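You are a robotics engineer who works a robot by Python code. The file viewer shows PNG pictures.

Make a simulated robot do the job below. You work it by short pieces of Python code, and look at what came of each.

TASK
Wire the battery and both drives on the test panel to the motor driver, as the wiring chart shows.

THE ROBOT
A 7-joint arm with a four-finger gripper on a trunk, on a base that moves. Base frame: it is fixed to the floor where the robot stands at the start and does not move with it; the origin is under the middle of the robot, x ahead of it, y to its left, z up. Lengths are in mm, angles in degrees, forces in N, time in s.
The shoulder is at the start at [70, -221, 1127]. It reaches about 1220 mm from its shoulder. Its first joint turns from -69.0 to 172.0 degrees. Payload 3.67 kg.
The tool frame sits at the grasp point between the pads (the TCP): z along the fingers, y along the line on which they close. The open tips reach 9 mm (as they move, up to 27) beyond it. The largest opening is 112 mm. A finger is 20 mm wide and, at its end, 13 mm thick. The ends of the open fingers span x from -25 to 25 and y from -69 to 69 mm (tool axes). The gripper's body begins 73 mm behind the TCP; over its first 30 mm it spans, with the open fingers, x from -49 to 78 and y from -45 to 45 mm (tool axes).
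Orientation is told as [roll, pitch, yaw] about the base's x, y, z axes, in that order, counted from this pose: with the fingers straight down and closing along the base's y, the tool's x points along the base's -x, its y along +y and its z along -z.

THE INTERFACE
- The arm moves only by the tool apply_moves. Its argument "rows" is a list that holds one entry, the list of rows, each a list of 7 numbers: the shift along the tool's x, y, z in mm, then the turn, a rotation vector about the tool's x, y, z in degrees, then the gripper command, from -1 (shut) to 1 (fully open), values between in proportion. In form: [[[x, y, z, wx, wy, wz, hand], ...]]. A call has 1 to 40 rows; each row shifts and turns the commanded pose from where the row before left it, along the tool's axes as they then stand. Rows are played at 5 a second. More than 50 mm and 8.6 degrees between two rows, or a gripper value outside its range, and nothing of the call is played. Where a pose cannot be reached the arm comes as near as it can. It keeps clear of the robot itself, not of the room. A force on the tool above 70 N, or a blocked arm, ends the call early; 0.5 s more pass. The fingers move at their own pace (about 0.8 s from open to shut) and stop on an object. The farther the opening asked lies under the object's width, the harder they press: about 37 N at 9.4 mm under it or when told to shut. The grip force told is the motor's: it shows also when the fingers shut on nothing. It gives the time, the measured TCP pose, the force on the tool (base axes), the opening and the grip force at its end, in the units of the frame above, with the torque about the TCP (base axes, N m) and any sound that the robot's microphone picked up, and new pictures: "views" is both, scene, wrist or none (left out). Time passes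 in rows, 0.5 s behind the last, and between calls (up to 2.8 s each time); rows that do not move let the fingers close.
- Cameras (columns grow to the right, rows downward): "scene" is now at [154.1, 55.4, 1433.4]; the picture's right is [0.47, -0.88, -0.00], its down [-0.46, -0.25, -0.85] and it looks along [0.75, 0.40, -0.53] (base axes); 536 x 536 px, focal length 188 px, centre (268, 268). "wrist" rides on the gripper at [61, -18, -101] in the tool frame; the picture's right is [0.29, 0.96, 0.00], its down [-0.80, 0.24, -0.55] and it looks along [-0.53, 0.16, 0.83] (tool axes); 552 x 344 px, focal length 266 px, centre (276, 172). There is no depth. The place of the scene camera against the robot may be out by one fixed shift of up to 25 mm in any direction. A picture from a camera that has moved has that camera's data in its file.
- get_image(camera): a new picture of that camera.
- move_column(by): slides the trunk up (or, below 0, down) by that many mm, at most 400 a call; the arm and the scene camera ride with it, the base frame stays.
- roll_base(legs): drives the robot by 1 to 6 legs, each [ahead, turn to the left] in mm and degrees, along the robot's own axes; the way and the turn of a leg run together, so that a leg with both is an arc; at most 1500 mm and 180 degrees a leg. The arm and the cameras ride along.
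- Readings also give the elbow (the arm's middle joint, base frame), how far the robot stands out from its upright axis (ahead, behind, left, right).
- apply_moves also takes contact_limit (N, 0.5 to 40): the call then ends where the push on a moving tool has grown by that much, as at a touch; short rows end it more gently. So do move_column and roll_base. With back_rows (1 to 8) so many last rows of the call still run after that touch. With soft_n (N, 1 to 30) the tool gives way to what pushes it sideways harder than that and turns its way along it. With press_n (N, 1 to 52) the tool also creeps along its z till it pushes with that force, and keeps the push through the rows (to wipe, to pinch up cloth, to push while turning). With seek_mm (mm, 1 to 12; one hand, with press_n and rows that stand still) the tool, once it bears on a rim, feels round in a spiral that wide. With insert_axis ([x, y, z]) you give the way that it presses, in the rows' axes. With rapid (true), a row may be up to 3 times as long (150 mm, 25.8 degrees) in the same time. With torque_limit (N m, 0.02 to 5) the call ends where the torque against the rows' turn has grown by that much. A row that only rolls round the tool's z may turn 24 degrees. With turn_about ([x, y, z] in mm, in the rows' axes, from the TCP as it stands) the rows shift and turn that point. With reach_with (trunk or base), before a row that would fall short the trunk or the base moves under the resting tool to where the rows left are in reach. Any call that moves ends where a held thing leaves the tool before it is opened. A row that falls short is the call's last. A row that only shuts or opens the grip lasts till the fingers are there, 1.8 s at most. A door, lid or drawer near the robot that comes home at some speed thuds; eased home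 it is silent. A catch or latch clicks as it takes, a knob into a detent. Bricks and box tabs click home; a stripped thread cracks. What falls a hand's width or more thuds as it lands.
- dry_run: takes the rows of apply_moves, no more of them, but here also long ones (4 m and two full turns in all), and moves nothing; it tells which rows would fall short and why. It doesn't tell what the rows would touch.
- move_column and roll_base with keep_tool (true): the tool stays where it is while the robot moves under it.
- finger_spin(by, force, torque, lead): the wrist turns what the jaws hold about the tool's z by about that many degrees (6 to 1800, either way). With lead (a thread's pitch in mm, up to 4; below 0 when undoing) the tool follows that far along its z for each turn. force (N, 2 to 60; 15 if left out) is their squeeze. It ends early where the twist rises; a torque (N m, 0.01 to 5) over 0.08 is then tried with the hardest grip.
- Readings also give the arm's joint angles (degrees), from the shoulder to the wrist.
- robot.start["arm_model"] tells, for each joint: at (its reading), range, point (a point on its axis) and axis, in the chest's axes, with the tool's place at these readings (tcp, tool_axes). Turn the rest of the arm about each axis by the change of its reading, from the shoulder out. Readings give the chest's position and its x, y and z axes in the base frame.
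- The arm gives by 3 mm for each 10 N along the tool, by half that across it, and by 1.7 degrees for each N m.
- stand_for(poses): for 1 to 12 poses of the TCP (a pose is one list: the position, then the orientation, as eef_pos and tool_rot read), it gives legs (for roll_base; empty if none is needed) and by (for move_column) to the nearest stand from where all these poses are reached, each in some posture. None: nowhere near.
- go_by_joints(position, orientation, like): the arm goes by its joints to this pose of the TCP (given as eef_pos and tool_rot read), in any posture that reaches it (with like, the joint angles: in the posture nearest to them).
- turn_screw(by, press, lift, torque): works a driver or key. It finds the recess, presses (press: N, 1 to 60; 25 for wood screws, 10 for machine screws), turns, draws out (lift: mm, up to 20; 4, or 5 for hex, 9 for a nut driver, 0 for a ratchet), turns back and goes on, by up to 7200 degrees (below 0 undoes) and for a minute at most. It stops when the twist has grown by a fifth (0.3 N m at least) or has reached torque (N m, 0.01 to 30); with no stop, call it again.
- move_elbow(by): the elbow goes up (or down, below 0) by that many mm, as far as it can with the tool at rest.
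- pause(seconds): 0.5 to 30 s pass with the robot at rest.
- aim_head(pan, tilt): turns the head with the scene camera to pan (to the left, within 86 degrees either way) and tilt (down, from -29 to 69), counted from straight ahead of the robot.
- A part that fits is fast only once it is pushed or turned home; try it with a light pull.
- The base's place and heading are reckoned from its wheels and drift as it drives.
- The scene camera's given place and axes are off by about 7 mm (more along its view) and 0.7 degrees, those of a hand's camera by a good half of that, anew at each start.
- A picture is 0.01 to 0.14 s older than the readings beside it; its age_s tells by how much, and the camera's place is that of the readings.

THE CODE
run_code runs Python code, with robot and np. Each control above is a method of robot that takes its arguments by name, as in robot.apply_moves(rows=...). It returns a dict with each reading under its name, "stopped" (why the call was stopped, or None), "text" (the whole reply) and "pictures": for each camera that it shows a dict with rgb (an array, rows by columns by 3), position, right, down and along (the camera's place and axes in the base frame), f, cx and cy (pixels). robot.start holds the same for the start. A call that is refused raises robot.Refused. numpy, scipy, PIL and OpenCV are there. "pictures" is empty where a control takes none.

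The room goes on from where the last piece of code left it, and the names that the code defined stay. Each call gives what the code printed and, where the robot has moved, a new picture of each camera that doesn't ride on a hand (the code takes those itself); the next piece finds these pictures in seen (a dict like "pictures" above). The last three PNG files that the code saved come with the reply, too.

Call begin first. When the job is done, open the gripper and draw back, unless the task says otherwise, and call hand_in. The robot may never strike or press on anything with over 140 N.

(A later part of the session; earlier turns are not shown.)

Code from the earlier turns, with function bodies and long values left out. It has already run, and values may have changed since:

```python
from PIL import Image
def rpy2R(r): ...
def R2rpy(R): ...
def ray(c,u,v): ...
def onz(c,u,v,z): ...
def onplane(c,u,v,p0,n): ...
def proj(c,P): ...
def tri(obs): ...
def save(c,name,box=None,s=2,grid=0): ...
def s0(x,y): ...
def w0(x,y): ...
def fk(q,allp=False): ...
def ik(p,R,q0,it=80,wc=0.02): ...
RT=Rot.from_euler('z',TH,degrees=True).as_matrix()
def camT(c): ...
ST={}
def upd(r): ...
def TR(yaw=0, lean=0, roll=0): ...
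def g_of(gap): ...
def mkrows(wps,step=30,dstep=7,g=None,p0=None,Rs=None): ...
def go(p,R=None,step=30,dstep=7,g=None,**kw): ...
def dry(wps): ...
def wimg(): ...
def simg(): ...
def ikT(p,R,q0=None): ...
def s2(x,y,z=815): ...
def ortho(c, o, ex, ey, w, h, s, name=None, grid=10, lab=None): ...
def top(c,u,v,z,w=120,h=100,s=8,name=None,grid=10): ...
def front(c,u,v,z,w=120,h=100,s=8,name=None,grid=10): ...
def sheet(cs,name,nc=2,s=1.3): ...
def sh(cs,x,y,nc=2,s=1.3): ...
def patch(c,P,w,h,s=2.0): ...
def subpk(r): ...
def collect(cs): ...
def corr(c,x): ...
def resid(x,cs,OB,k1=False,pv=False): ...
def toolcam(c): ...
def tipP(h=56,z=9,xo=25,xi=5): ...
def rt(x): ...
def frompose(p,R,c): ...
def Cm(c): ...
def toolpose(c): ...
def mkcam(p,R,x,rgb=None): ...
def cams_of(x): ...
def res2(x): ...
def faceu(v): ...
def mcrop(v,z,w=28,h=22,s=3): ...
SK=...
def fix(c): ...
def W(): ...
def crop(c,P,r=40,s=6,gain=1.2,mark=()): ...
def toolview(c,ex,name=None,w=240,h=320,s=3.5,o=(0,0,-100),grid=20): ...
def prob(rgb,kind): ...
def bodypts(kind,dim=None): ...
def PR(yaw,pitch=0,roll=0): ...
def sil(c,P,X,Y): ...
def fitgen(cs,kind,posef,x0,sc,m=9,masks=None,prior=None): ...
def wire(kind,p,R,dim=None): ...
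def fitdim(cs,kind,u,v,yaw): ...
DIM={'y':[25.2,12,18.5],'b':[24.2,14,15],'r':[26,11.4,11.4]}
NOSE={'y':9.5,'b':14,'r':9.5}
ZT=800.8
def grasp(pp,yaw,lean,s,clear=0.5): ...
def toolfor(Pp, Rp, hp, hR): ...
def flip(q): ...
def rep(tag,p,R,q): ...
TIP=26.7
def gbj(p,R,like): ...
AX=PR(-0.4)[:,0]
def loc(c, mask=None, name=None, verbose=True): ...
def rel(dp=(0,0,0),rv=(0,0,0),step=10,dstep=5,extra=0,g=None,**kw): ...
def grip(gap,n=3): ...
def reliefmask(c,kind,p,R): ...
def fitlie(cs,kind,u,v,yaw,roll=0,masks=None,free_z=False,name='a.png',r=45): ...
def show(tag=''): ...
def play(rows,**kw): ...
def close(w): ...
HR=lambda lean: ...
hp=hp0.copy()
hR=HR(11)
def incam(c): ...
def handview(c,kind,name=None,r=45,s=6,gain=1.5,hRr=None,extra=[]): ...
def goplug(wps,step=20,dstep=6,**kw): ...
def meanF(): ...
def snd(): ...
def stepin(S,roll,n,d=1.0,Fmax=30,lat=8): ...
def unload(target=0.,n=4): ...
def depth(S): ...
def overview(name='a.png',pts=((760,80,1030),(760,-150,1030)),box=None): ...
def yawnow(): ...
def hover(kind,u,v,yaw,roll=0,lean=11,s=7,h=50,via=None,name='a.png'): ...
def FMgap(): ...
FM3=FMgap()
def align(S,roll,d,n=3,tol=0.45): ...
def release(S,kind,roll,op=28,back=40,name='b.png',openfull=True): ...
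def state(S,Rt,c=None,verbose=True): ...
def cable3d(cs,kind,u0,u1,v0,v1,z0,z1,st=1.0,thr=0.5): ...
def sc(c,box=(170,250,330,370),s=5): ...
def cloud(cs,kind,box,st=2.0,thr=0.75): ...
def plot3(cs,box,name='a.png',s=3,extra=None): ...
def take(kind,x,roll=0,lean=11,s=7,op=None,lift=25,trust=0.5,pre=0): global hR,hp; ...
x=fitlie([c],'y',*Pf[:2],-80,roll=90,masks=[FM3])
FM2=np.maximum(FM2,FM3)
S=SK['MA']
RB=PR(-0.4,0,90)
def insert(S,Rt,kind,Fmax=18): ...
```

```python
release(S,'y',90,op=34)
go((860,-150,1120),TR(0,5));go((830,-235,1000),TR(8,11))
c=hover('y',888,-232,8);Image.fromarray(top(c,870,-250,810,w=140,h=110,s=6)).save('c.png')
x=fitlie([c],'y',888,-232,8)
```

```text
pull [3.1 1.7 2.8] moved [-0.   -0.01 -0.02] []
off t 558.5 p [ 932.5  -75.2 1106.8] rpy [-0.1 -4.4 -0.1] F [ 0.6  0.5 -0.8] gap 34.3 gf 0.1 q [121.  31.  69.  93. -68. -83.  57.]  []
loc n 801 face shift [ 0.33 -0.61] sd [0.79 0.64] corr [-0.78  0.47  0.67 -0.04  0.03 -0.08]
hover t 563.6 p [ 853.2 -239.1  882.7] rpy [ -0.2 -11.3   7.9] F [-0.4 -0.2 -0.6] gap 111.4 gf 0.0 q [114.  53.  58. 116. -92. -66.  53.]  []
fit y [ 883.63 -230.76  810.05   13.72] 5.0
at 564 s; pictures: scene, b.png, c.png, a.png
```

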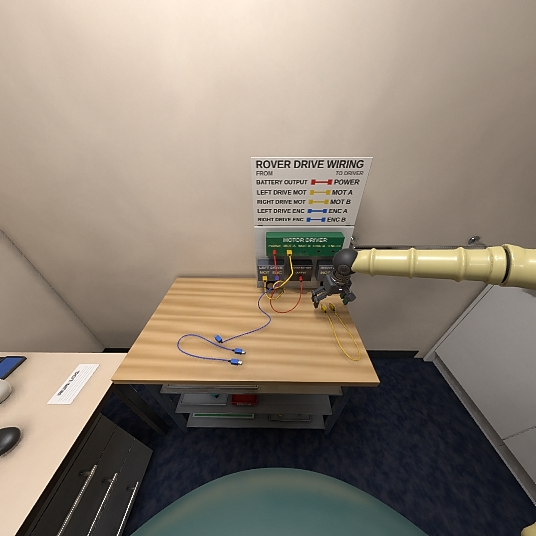

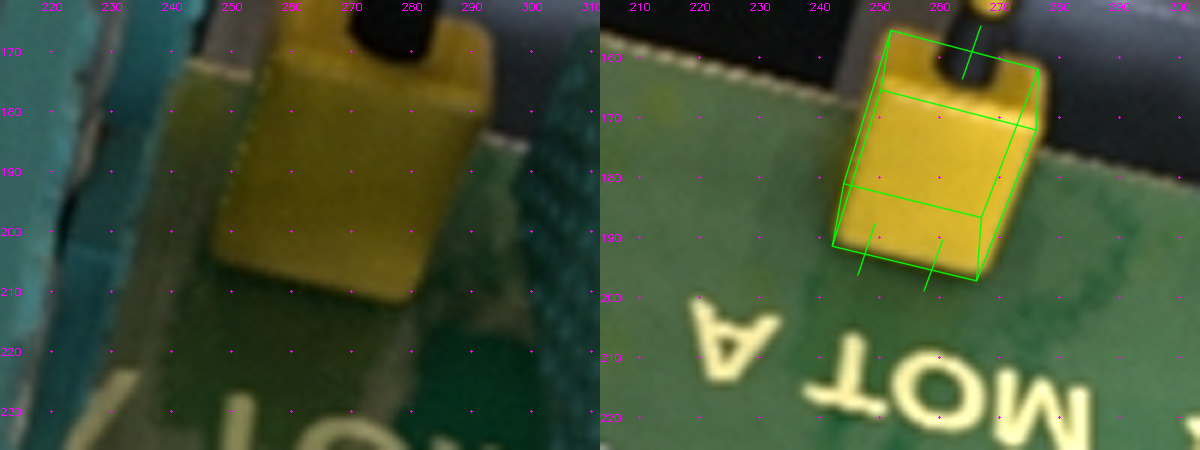

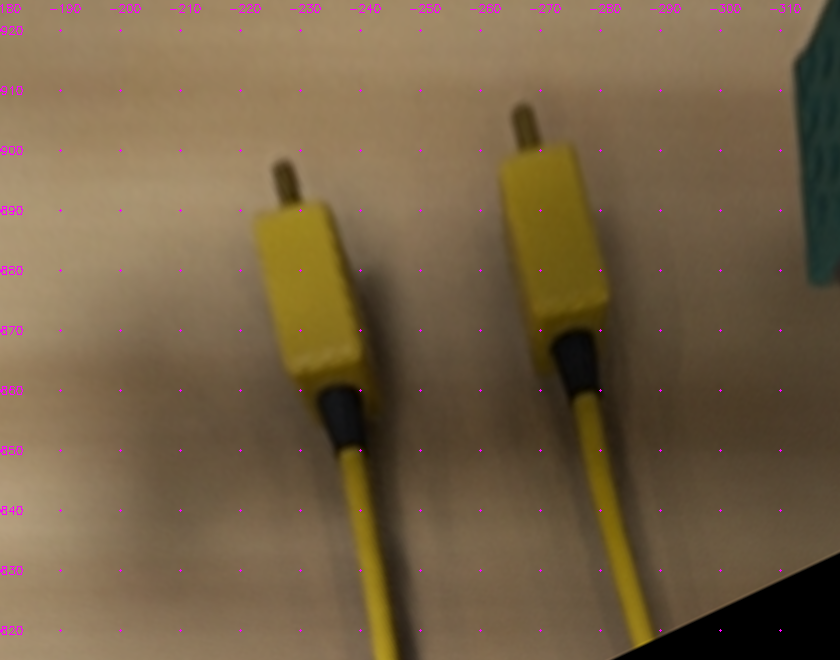

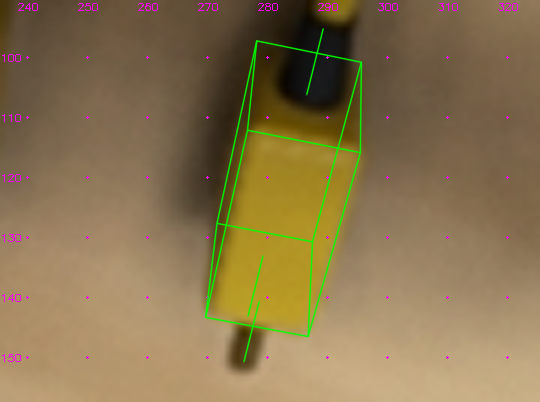

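```python
x[3]=12.3
take('y',x,lean=11,s=7.5,trust=0.2)
```

```text
fit y [ 882.95 -231.31  810.05   13.91] 11.3
touch True 799.76
fit y [ 881.77 -230.5   810.05   13.8 ] 12.7
setback 6.7 hp [-31.423  -0.4    28.55 ]
closed t 572.3 p [ 846.7 -238.3  831.5] rpy [  0.5 -10.9  12.6] F [-0.9 -0.6  0.7] gap 13.5 gf 36.9 q [110.  53.  56. 116. -95. -61.  50.]  ['mean force: [0.06, -0.08, 0.05]']
lifted t 573.6 p [ 845.7 -238.9  857.5] rpy [  0.5 -10.9  12.6] F [-0.   0.8 -0.2] gap 13.5 gf 36.4 q [113.  54.  56. 116. -93. -63.  49.]  []
at 574 s; pictures: scene, a.png
```

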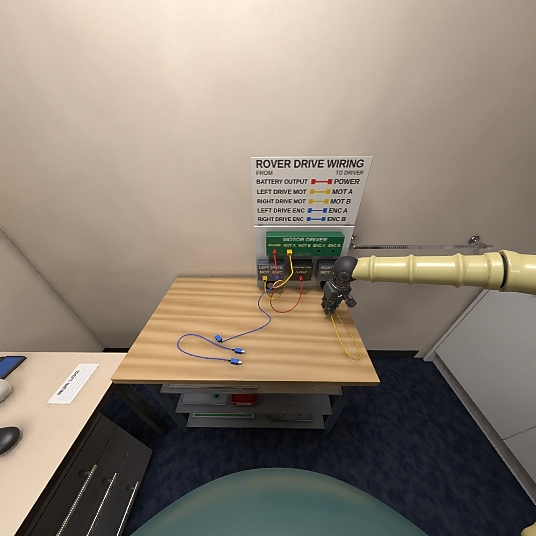

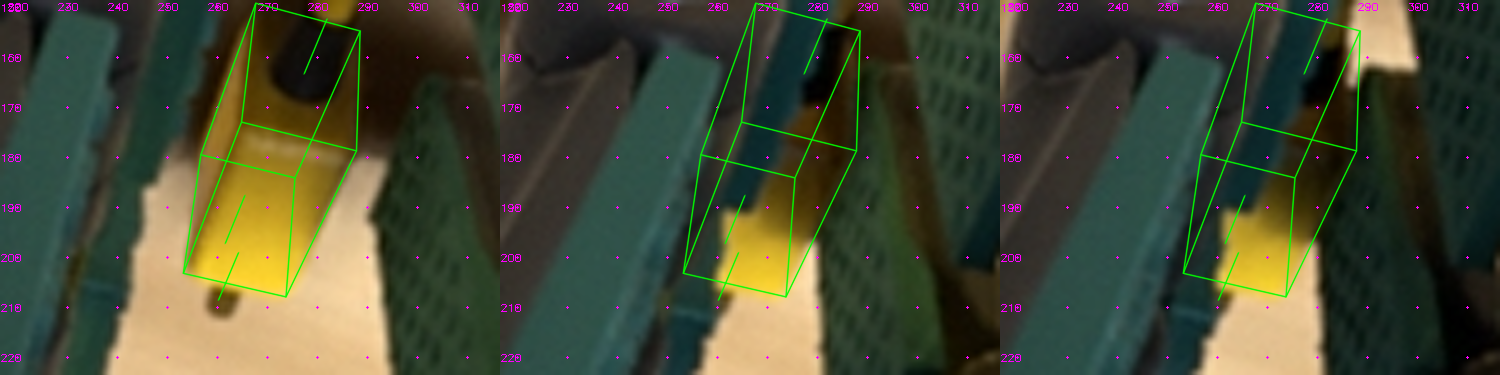

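```python
S=SK['MB'];RB=PR(-0.4,0,90);hp[2]-=0.2
goplug([((880,-215,950),PR(5)),((885,-180,1040),PR(0,0,30)),((895,-150,1046),RB),(S-AX*50,RB)],step=15);show();el=RT.T@ST['r']['elbow'];print(el)
goplug([(S-AX*24,RB)],step=12);e,cc=align(S,RB,13.5)
handview(cc,'y','a.png',r=45,s=8);save(simg(),'b.png',box=(190,200,430,400),s=5)
```

```text
t 579.9 p [ 884.3 -156.4 1043.8] rpy [ 89.5  -0.4 -11.6] F [-0.8 -0.7  0. ] gap 13.5 gf 36.7 q [ 79.  66.  96. 108.  -2. -35.  -5.]  []
[ 466.232 -673.819 1075.   ]
loc n 415 face shift [-1.09 -1.68] sd [0.5  0.29] corr [-0.15 -1.92 -1.08 -0.1   0.06  0.14]
plug front rel socket [-23.47  -1.33   0.68] turn needed [-0.02  0.2   0.17]
loc n 408 face shift [0.23 0.01] sd [0.64 0.18] corr [-0.89 -1.47  0.72 -0.05  0.02  0.05]
plug front rel socket [-13.92   0.05   0.66] turn needed [-0.08  0.2  -0.39]
loc n 385 face shift [-0.04 -0.32] sd [0.6  0.19] corr [-0.73 -1.5   0.35 -0.06  0.03  0.06]
plug front rel socket [-13.19   0.08  -0.26] turn needed [-0.11 -0.29  0.19]
at 583 s; pictures: scene, a.png, b.png
```

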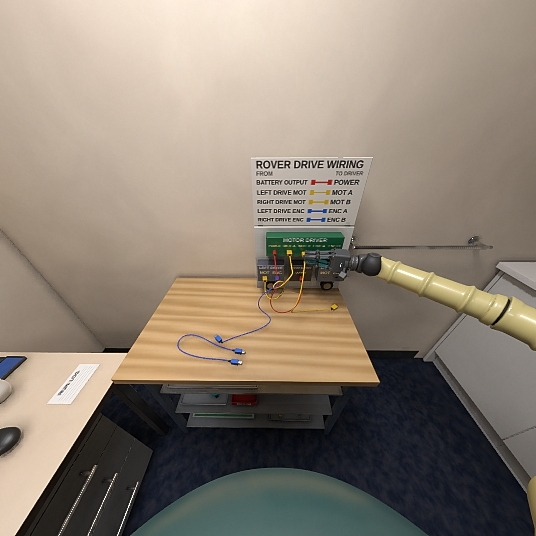

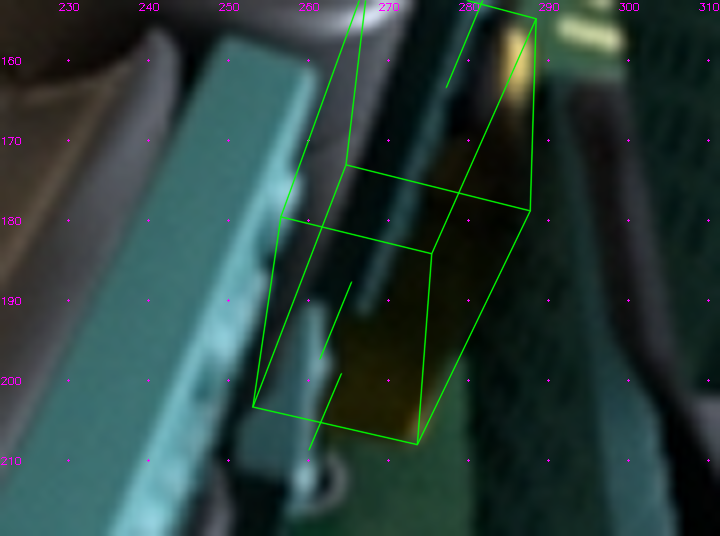

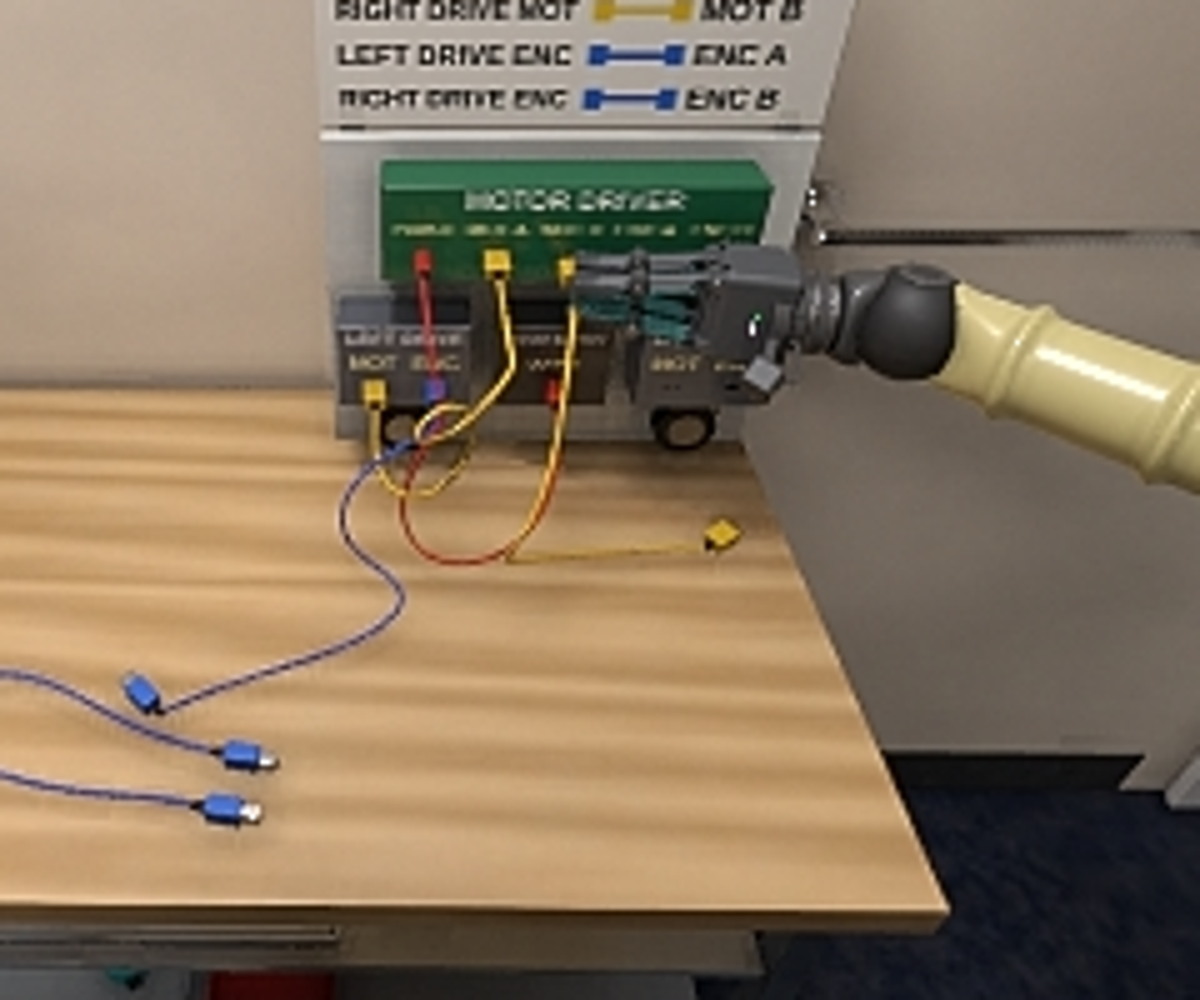

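```python
insert(S,RB,'y')
```

```text
push t 584.1 p [ 923.1 -155.6 1045.9] rpy [ 90.2   0.2 -11.6] F [0.6 0.9 0.2] gap 13.5 gf 37.0 q [ 79.  62.  95. 102.  -2. -38.  -5.] stopped in row 4: the force on the tool changed by as much as was aske []
loc n 412 face shift [-1.26 -0.3 ] sd [0.18 0.13] corr [ 0.03 -1.23 -0.17 -0.05  0.02  0.02]
plug front rel socket [-11.47   0.54   0.26] turn needed [-0.14 -0.2   0.21]
0 e [-11.14   0.45   0.23] F [-2.4 -0.4  1.5] M [ 0.02 -0.07  0.01] 13.5 [] None
1 e [-10.84   0.06   0.23] F [-2.9 -0.1  1.1] M [-0.   -0.05  0.03] 13.5 [] None
2 e [-9.67 -0.13  0.25] F [-4.2 -0.8  0.6] M [ 0.   -0.08  0.01] 13.5 [] None
3 e [-9.47 -0.12  0.25] F [-3.6 -1.   0.7] M [-0.   -0.06  0.03] 13.5 [] None
4 e [-8.2  -0.12  0.27] F [-4.8 -0.7  0.5] M [ 0.01 -0.04  0.08] 13.5 [] None
0 e [-7.65 -0.12  0.25] F [-6.5 -0.8  1. ] M [0.   0.   0.14] 13.5 [] None
1 e [-6.93 -0.15  0.28] F [-8.8 -0.9 -0.2] M [ 0.01 -0.06  0.16] 13.5 [] None
2 e [-6.5  -0.16  0.28] F [-10.5  -0.9  -0. ] M [0.02 0.01 0.13] 13.5 [] None
3 e [-5.86 -0.17  0.31] F [-11.7  -1.   -0.2] M [ 0.01 -0.    0.22] 13.5 [] None
4 e [-3.45 -0.22  0.27] F [-9.5 -0.4  1.3] M [ 0.01 -0.11  0.17] 13.5 ['heard: snap'] None
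5 e [-2.09 -0.21  0.34] F [-9.3 -0.3  0.2] M [ 0.   -0.04  0.19] 13.5 [] None
6 e [-2.06 -0.24  0.36] F [-13.1  -1.2  -0.1] M [0.   0.   0.19] 13.5 [] None
7 e [-2.13 -0.26  0.39] F [-16.6  -2.2  -0.6] M [-0.02 -0.01  0.17] 13.5 [] None
8 e [-2.17 -0.3   0.41] F [-19.5  -1.7  -1. ] M [-0.03 -0.01  0.21] 13.5 [] None
at 594 s; pictures: scene, a.png
```

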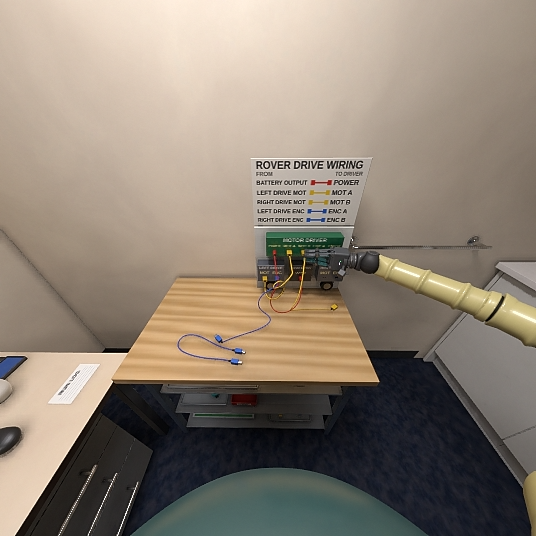

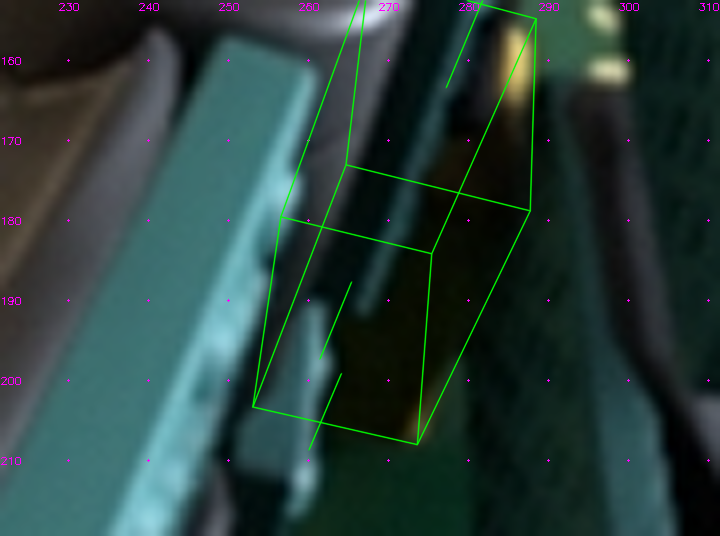

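```python
release(S,'y',90)
go((850,-260,1080),ST['R']);go((830,-270,1030),TR(0,5));go((850,-265,900),TR(-20,5));c=W();show()
Image.fromarray(top(c,870,-250,808,w=160,h=130,s=6)).save('c.png')
```

```text
pull [2.4 1.3 2.2] moved [-0.06 -0.05  0.06] []
off t 607.0 p [ 924.5 -195.4 1042.8] rpy [ 90.2   0.2 -11.6] F [-0.2  0.4 -0.8] gap 27.8 gf 0.1 q [ 80.  64.  94. 100.  -0. -42.  -6.]  []
loc n 826 face shift [-1.38  0.81] sd [0.55 0.37] corr [-0.69 -2.2   0.69 -0.03  0.04  0.04]
 t 615.0 p [ 848.8 -267.3  900. ] rpy [ -0.2  -5.2 -20.1] F [0.7 0.5 0.1] gap 111.4 gf 0.0 q [106.  56.  70. 113. -90. -79.  76.]  []
at 615 s; pictures: scene, b.png, c.png
```

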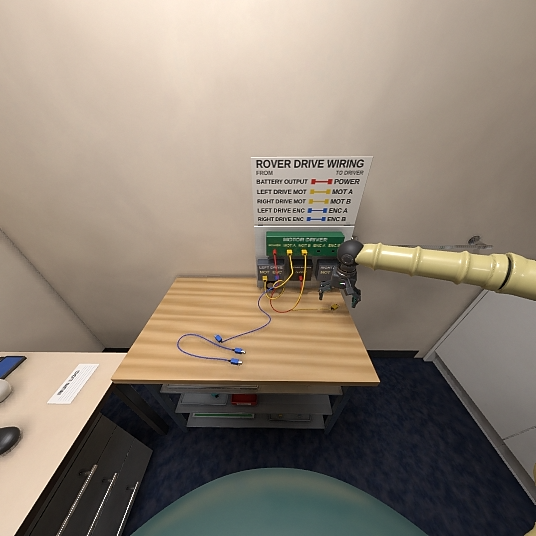

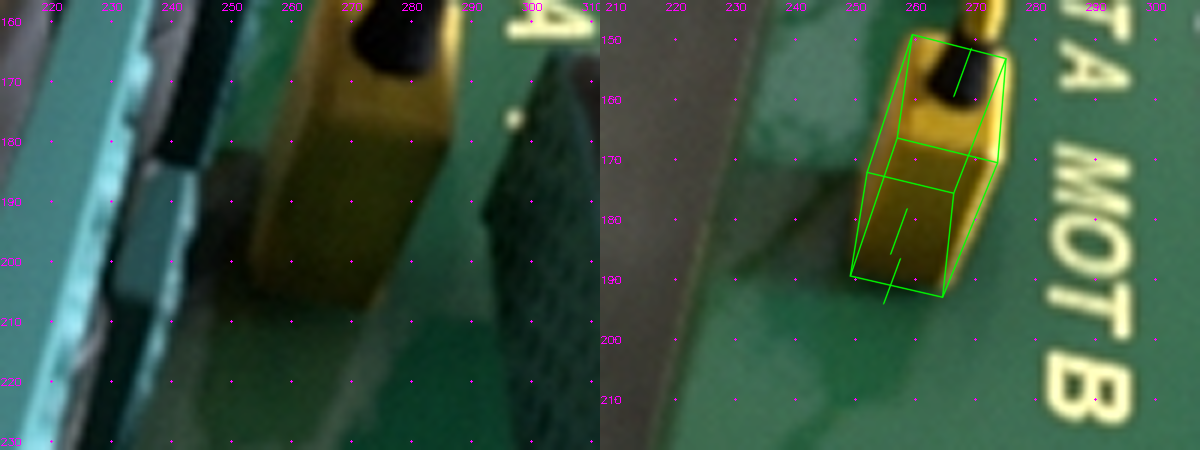

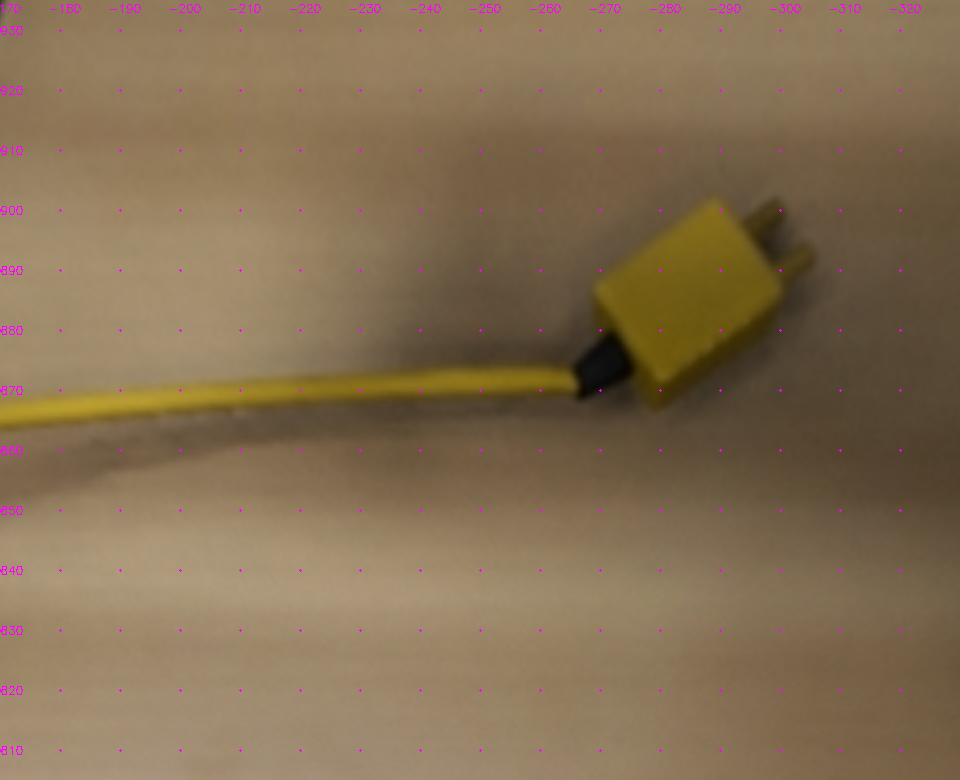

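```python
pg,Rg=grasp((892,-294),-53,8,11);go(pg+[0,0,45],Rg);c=W();x=fitlie([c],'y',892,-294,-53,roll=90,name='b.png');show()
take('y',x,roll=90,lean=8,s=11,op=46,trust=0.3)
```

```text
fit y [ 891.83 -294.41  806.8   -55.56] 8.4
 t 616.5 p [ 868.9 -261.6  876.3] rpy [  0.3  -8.  -53.1] F [ 0.2 -0.9  0.5] gap 111.4 gf 0.0 q [105.  52.  68. 110. -93. -80. 111.]  []
fit y [ 890.85 -292.23  806.8   -55.27] 6.5
touch True 800.17
fit y [ 890.64 -292.31  806.8   -55.06] 6.7
setback 10.3 hp [-35.02   -0.4    29.379]
closed t 625.0 p [ 869.6 -260.2  830.3] rpy [  0.2  -8.2 -55.7] F [-0.9 -0.3  0.8] gap 19.9 gf 36.7 q [102.  52.  66. 109. -95. -77. 114.]  ['mean force: [-0.13, 0.05, 0.52]']
lifted t 626.5 p [ 868.3 -260.4  856.7] rpy [  0.2  -8.1 -55.7] F [ 0.9  0.5 -0.4] gap 19.9 gf 36.4 q [104.  52.  66. 110. -94. -78. 114.]  []
at 626 s; pictures: scene, b.png, a.png
```

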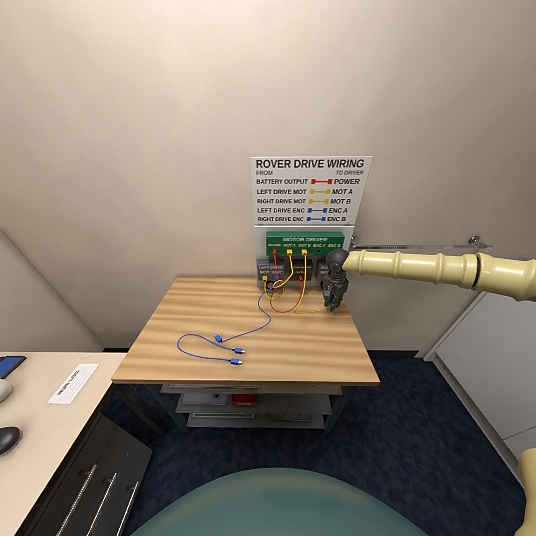

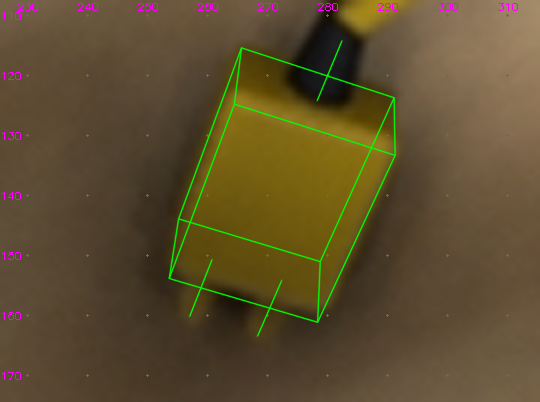

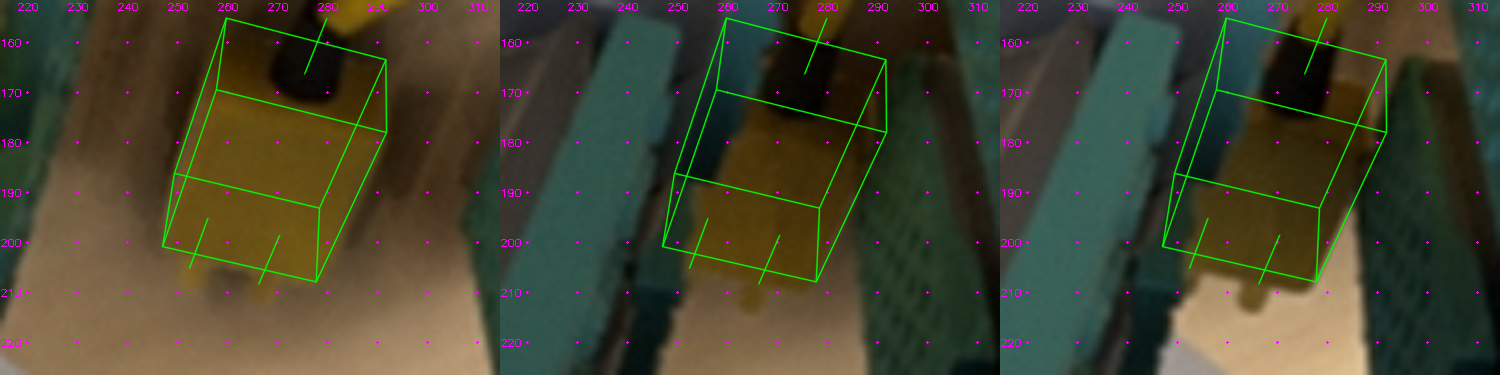

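```python
hp=hp+hR@[2.6,0,0]
S=SK['RM'];RB=PR(-0.4,0,90)
goplug([((885,-270,880),PR(-30,0,90)),((900,-243,910),RB)],step=12,contact_limit=6);show()
goplug([(S-AX*24,RB)],step=12);e,cc=align(S,RB,13.5)
handview(cc,'y','a.png',r=45,s=8,gain=2.);save(simg(),'b.png',box=(190,200,430,400),s=5)
```

```text
t 630.4 p [ 858.8 -243.5  933. ] rpy [ 0.  -7.8 -0.4] F [-0.7 -0.5 -0.6] gap 19.9 gf 36.8 q [108.  55.  70. 113. -89. -78.  58.]  []
loc n 93 face shift [-0.99  0.4 ] sd [0.12 0.22] corr [-0.08 -0.85  0.34 -0.16 -0.01 -0.07]
plug front rel socket [-24.38   0.49  -0.44] turn needed [-0.01  0.13  0.13]
loc n 80 face shift [0.55 0.82] sd [0.07 0.07] corr [ 0.01  0.54  0.78 -0.01 -0.02  0.02]
plug front rel socket [-12.99   0.58  -0.01] turn needed [-0.07  0.17  0.06]
loc n 86 face shift [-0.44  0.75] sd [0.06 0.06] corr [-0.09 -0.42  0.75 -0.02 -0.02  0.  ]
plug front rel socket [-13.58   0.38   0.57] turn needed [-0.05  0.12  0.06]
loc n 60 face shift [-0.37  0.43] sd [0.18 0.08] corr [-0.57 -0.18  0.74  0.   -0.03 -0.01]
plug front rel socket [-13.46  -0.17   0.01] turn needed [-0.06  0.07  0.08]
at 634 s; pictures: scene, a.png, b.png
```

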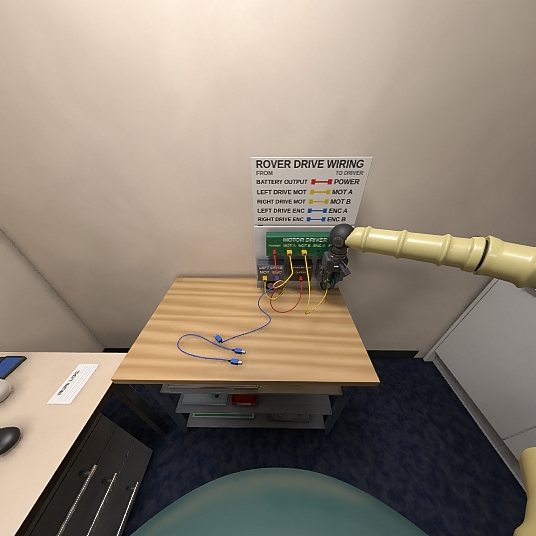

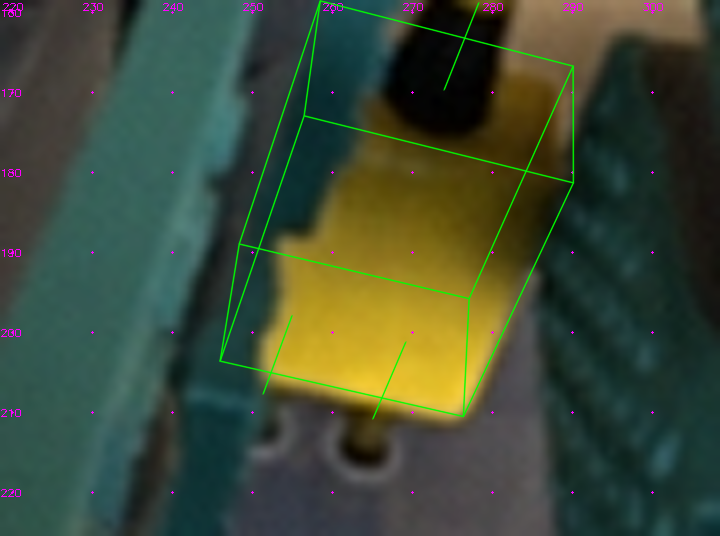

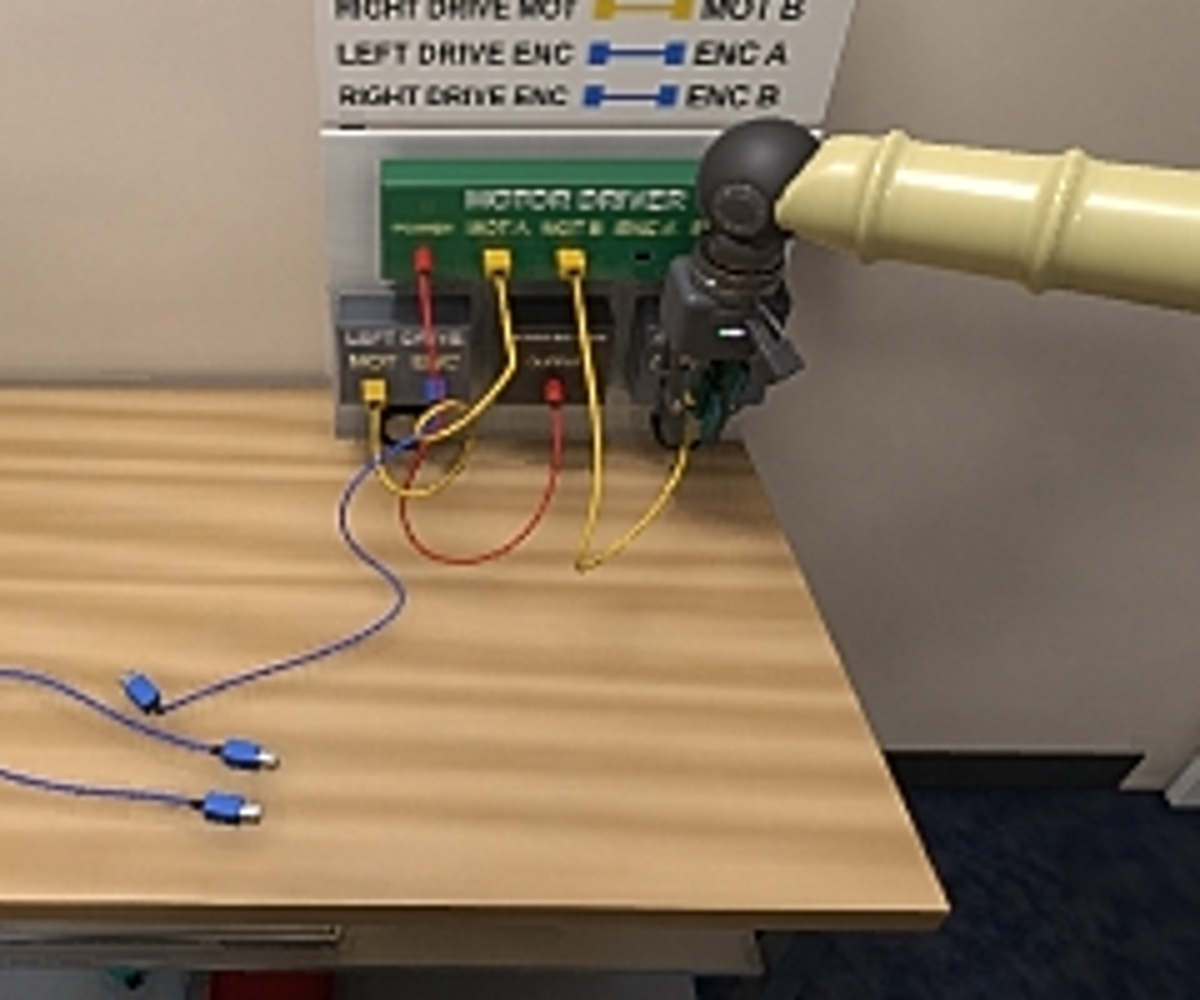

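```python
hp=hp+hR@[1.2,0,0]
insert(S,RB,'y',Fmax=17)
```

```text
push t 636.4 p [ 920.1 -242.2  934.1] rpy [ 0.1 -8.2 -0.3] F [-2.   1.1  0.3] gap 19.9 gf 37.2 q [107.  51.  71. 104. -88. -77.  53.] stopped in row 8: the force on the tool changed by as much as was aske []
loc n 80 face shift [ 0.04 -0.34] sd [0.2  0.11] corr [-0.76  0.33  0.14  0.03 -0.01 -0.02]
plug front rel socket [-8.41  0.12  0.27] turn needed [-0.12  0.15 -0.06]
0 e [-8.36  0.17  0.3 ] F [-3.8 -0.6  1.2] M [-0.    0.02 -0.03] 19.9 [] None
1 e [-8.37  0.18  0.3 ] F [-3.9 -0.4  1.9] M [-0.02  0.04 -0.06] 19.9 [] None
2 e [-7.42  0.    0.3 ] F [-4.3  0.2  1.4] M [-0.01  0.03  0.01] 19.9 [] None
3 e [-6.92  0.06  0.36] F [-5.9  0.   0.9] M [0.02 0.1  0.05] 19.9 [] None
4 e [-5.94  0.11  0.32] F [-8.5 -1.   1.1] M [-0.03  0.16 -0.06] 19.9 [] None
0 e [-5.58  0.06  0.34] F [-9.9  0.4  0.9] M [-0.02  0.22 -0.07] 19.9 [] None
1 e [-3.69  0.    0.41] F [-10.    0.3   0.6] M [0.04 0.22 0.01] 19.9 [] None
2 e [-2.88  0.06  0.37] F [-8.9 -0.7  0.9] M [ 0.01  0.14 -0.02] 19.9 [] None
3 e [-1.16  0.    0.41] F [-8.8  0.4  0.9] M [ 0.02  0.18 -0.01] 19.9 ['heard: snap'] None
4 e [-1.07  0.05  0.45] F [-9.7 -1.6  1.1] M [-0.03  0.22 -0.05] 19.9 [] None
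5 e [-0.91  0.03  0.44] F [-13.9  -0.7   1.7] M [ 0.04  0.28 -0.07] 19.9 [] None
6 e [-0.92  0.05  0.48] F [-19.8  -0.1   1. ] M [ 0.01  0.42 -0.03] 19.9 [] None
at 645 s; pictures: scene, a.png
```

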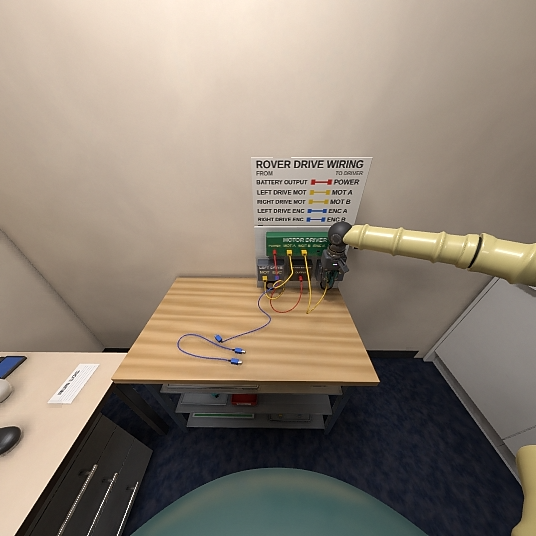

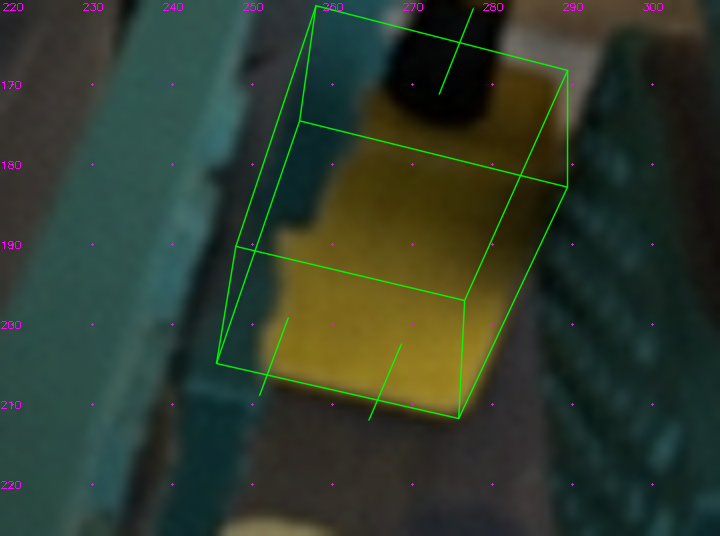

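```python
release(S,'y',90,op=34,openfull=False)
go((840,-270,1010),TR(0,5));go((720,-230,1050),TR(0,0));go((700,100,1000),TR(20,0),g=1);go((715,175,890),TR(30,5));c1=W();show()
go((735,200,850),TR(100,35));c2=W();show()
Image.fromarray(top(c1,720,170,808,w=160,h=130,s=6)).save('c.png');sheet([c1,c2],'a.png',s=1.5)
```

```text
pull [ 2.8  1.  -0.6] moved [-0.08  0.01  0.06] []
off t 658.7 p [ 920.6 -241.3  974.3] rpy [ 0.  -7.7 -0.5] F [0.  0.5 0.3] gap 34.1 gf 0.0 q [110.  50.  72. 103. -85. -80.  52.]  []
loc n 247 face shift [-0.77 -0.02] sd [0.43 0.16] corr [-0.67 -1.31  0.64 -0.1  -0.01 -0.05]
 t 666.5 p [715.3 174.7 888.5] rpy [-0.3 -5.3 30.3] F [-0.5  0.   0.4] gap 112.0 gf 0.1 q [105.  13.  74. 113. -87. -72.  68.]  []
 t 669.2 p [735.9 200.2 852.1] rpy [  0.3 -35.1  99.3] F [0.6 1.  0.4] gap 112.0 gf 0.1 q [ 90.  25.  80. 112. -84. -46. -16.]  []
at 669 s; pictures: scene, b.png, c.png, a.png
```

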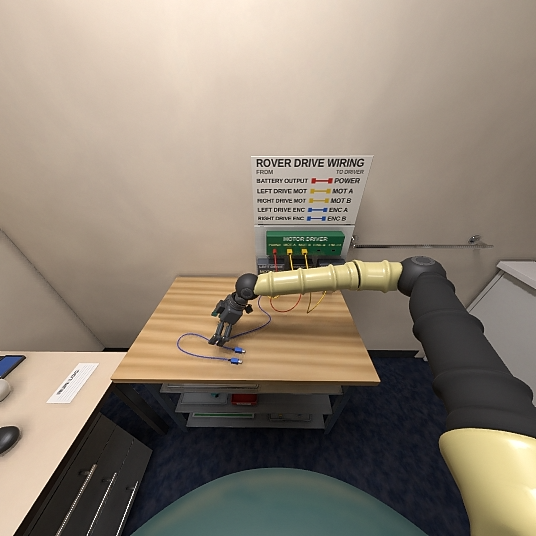

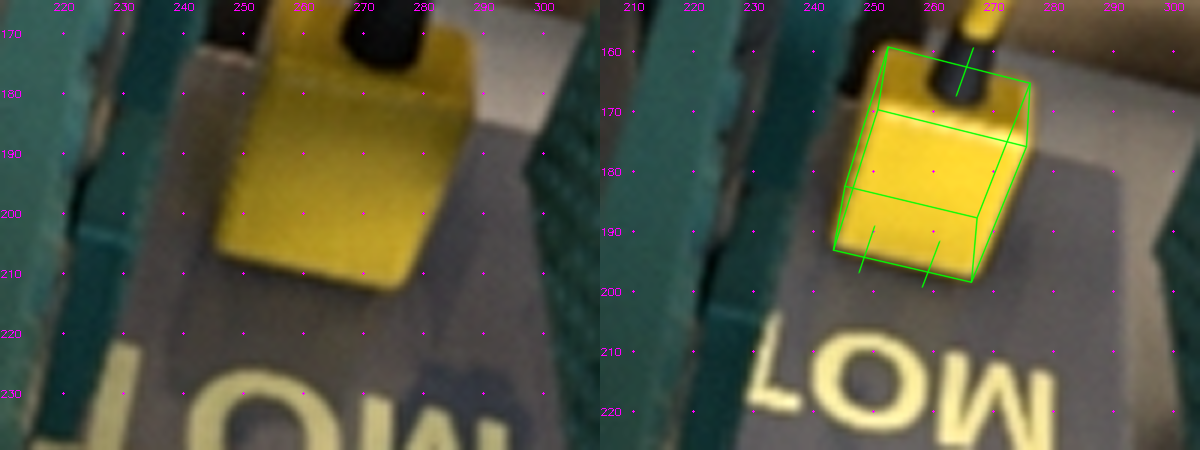

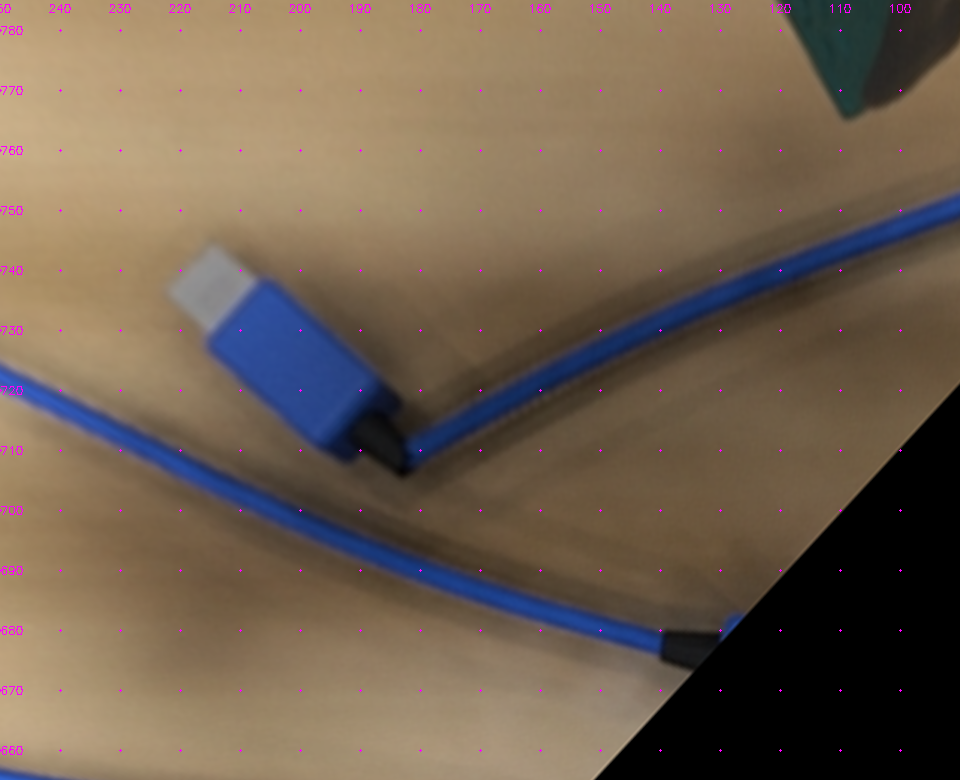

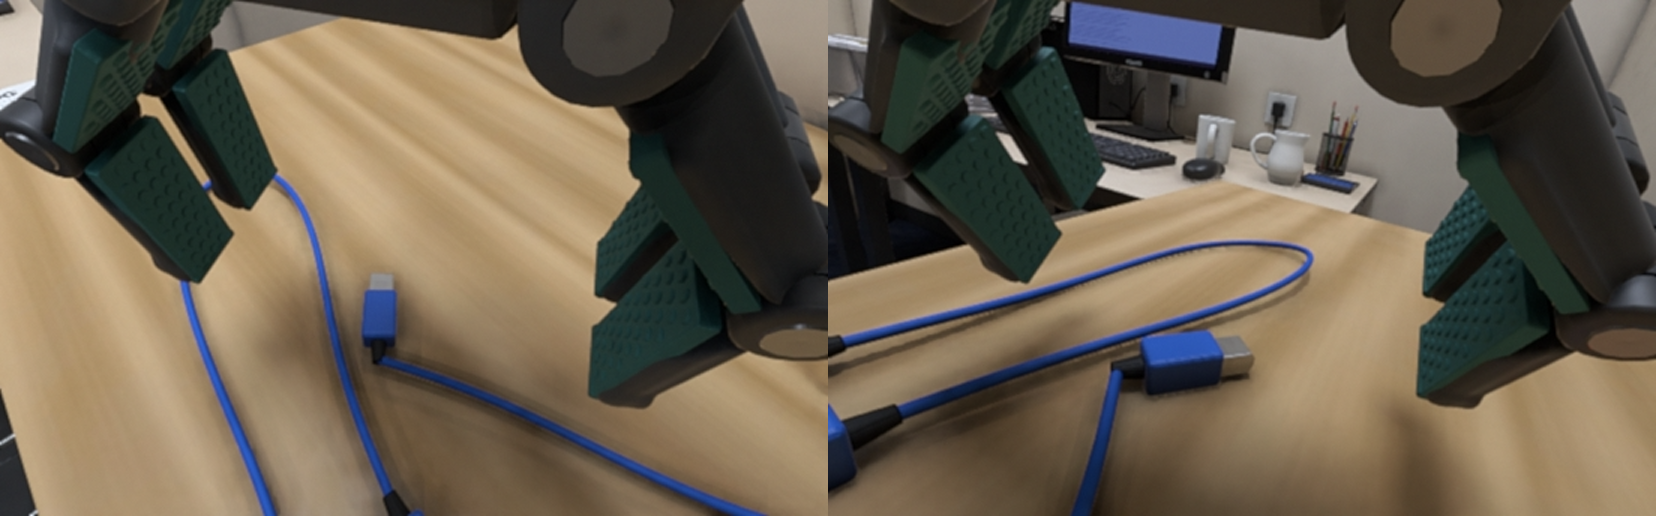

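```python
x=fitlie([c1,c2],'b',731,208,47,roll=90,name='b.png')
Rg=TR(x[3],0);pg=np.r_[x[:2],ZT+5.2]-Rg@[10,0,TIP]
go(pg+[0,0,50],Rg,g=g_of(25));go(pg+[0,0,12],Rg,step=8);c=W()
x2=fitlie([c],'b',*x[:2],x[3],roll=90,masks=[FM3],name=None)
d=np.r_[x2[:2],ZT+5.2]-Rg@[10,0,TIP]-c['tp'];print(d)
if np.linalg.norm(d[:2])>4: d[:2]=0
rel(d,step=2,contact_limit=4);show();c1=W();close(16);show();c2=W();rel((0,0,12),step=4)
Rn=TR(92,0);go(np.array([788,186,ST['p'][2]-TIP])-Rn@[10,0,TIP],Rn,step=10);c3=W();show()
sheet([c1,c2,c3],'a.png',nc=3,s=1)
```

```text
fit b [732.12 207.73 807.8   47.43] 17.5
fit b [732.27 208.76 807.8   47.39] 4.8
[  1.396   0.568 -12.197]
 t 674.5 p [737.4 216.  832.9] rpy [ 0.1  0.1 47.4] F [ 1.2  0.1 -0.7] gap 24.8 gf 0.1 q [102.   7.  70. 103. -82. -70.  46.]  []
 t 676.7 p [738.2 214.7 833. ] rpy [ 0.3  0.1 47.8] F [ 0.4  0.1 -0.2] gap 16.1 gf 36.4 q [102.   7.  70. 102. -82. -70.  45.]  ['mean force: [-0.11, 0.02, 0.14]']
 t 679.7 p [786.  195.9 843.6] rpy [ 0.1  0.  91.9] F [ 0.4  0.  -0.5] gap 16.1 gf 37.2 q [100.   9.  73.  98. -82. -73.  -5.]  []
at 680 s; pictures: scene, b.png, a.png
```

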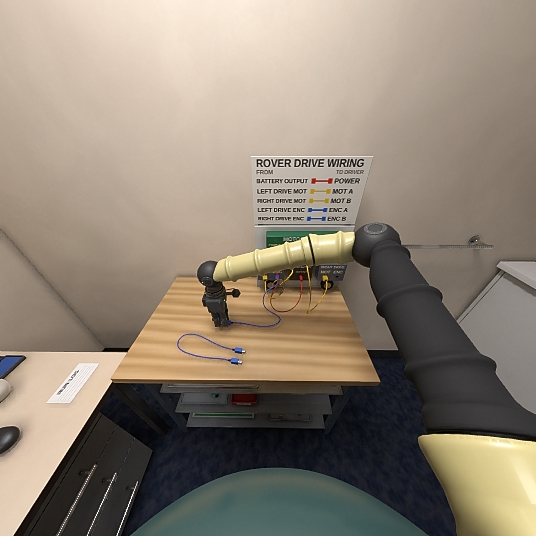

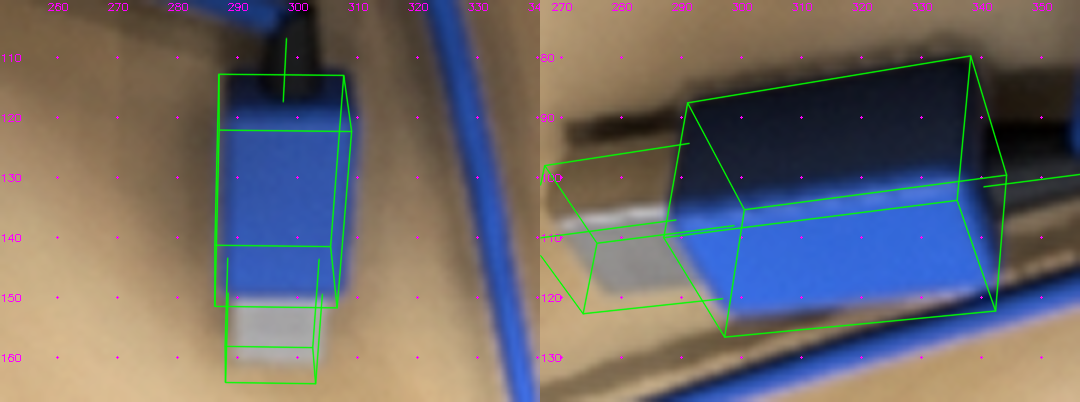

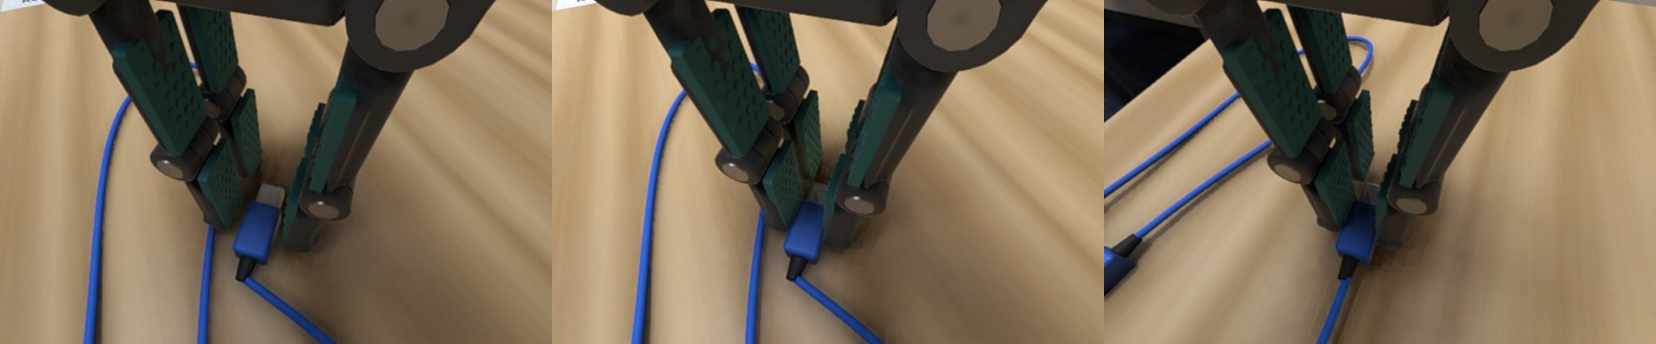

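```python
DIM['b']=[24.0,13.0,14.8]
rel((0,0,-8),step=3);rel((0,0,-8),step=1,contact_limit=2.5);show();Pf=ST['p']+ST['R']@[10,0,TIP];grip(30,4);rel((0,0,35),step=8)
pg,Rg=grasp(Pf[:2],92,4,7);go(pg+[0,0,45],Rg,g=1);grip(112,3);c=W()
x=fitlie([c],'b',*Pf[:2],92,roll=90,name='b.png')
if np.linalg.norm(x[:2]-Pf[:2])<8 and abs(x[3]-92)<15: take('b',x,roll=90,lean=4,s=7.5)
```

```text
t 682.3 p [787.5 195.8 834. ] rpy [ 0.2  0.  91.8] F [-0.6  0.4  0.6] gap 16.1 gf 36.6 q [100.   9.  72.  98. -82. -72.  -5.] stopped in row 6: the force on the tool changed by as much as was aske []
fit b [788.26 188.91 807.3   84.45] 4.1
fit b [789.07 188.58 807.3   84.32] 4.6
touch True 799.78
fit b [788.81 189.31 807.3   84.78] 6.7
setback 8.7 hp [-33.893  -0.4    24.603]
closed t 694.9 p [785.9 154.3 830.1] rpy [-0.1 -4.1 84.3] F [-1.1  1.3  0.6] gap 15.7 gf 36.7 q [100.  15.  70. 104. -84. -67.   3.]  ['mean force: [-0.04, 0.12, 0.32]']
lifted t 696.2 p [786.8 155.3 854.8] rpy [-0.1 -4.1 84.3] F [0.1 0.5 0.2] gap 15.7 gf 36.4 q [102.  15.  70. 104. -82. -67.   2.]  []
at 696 s; pictures: scene, b.png, a.png
```

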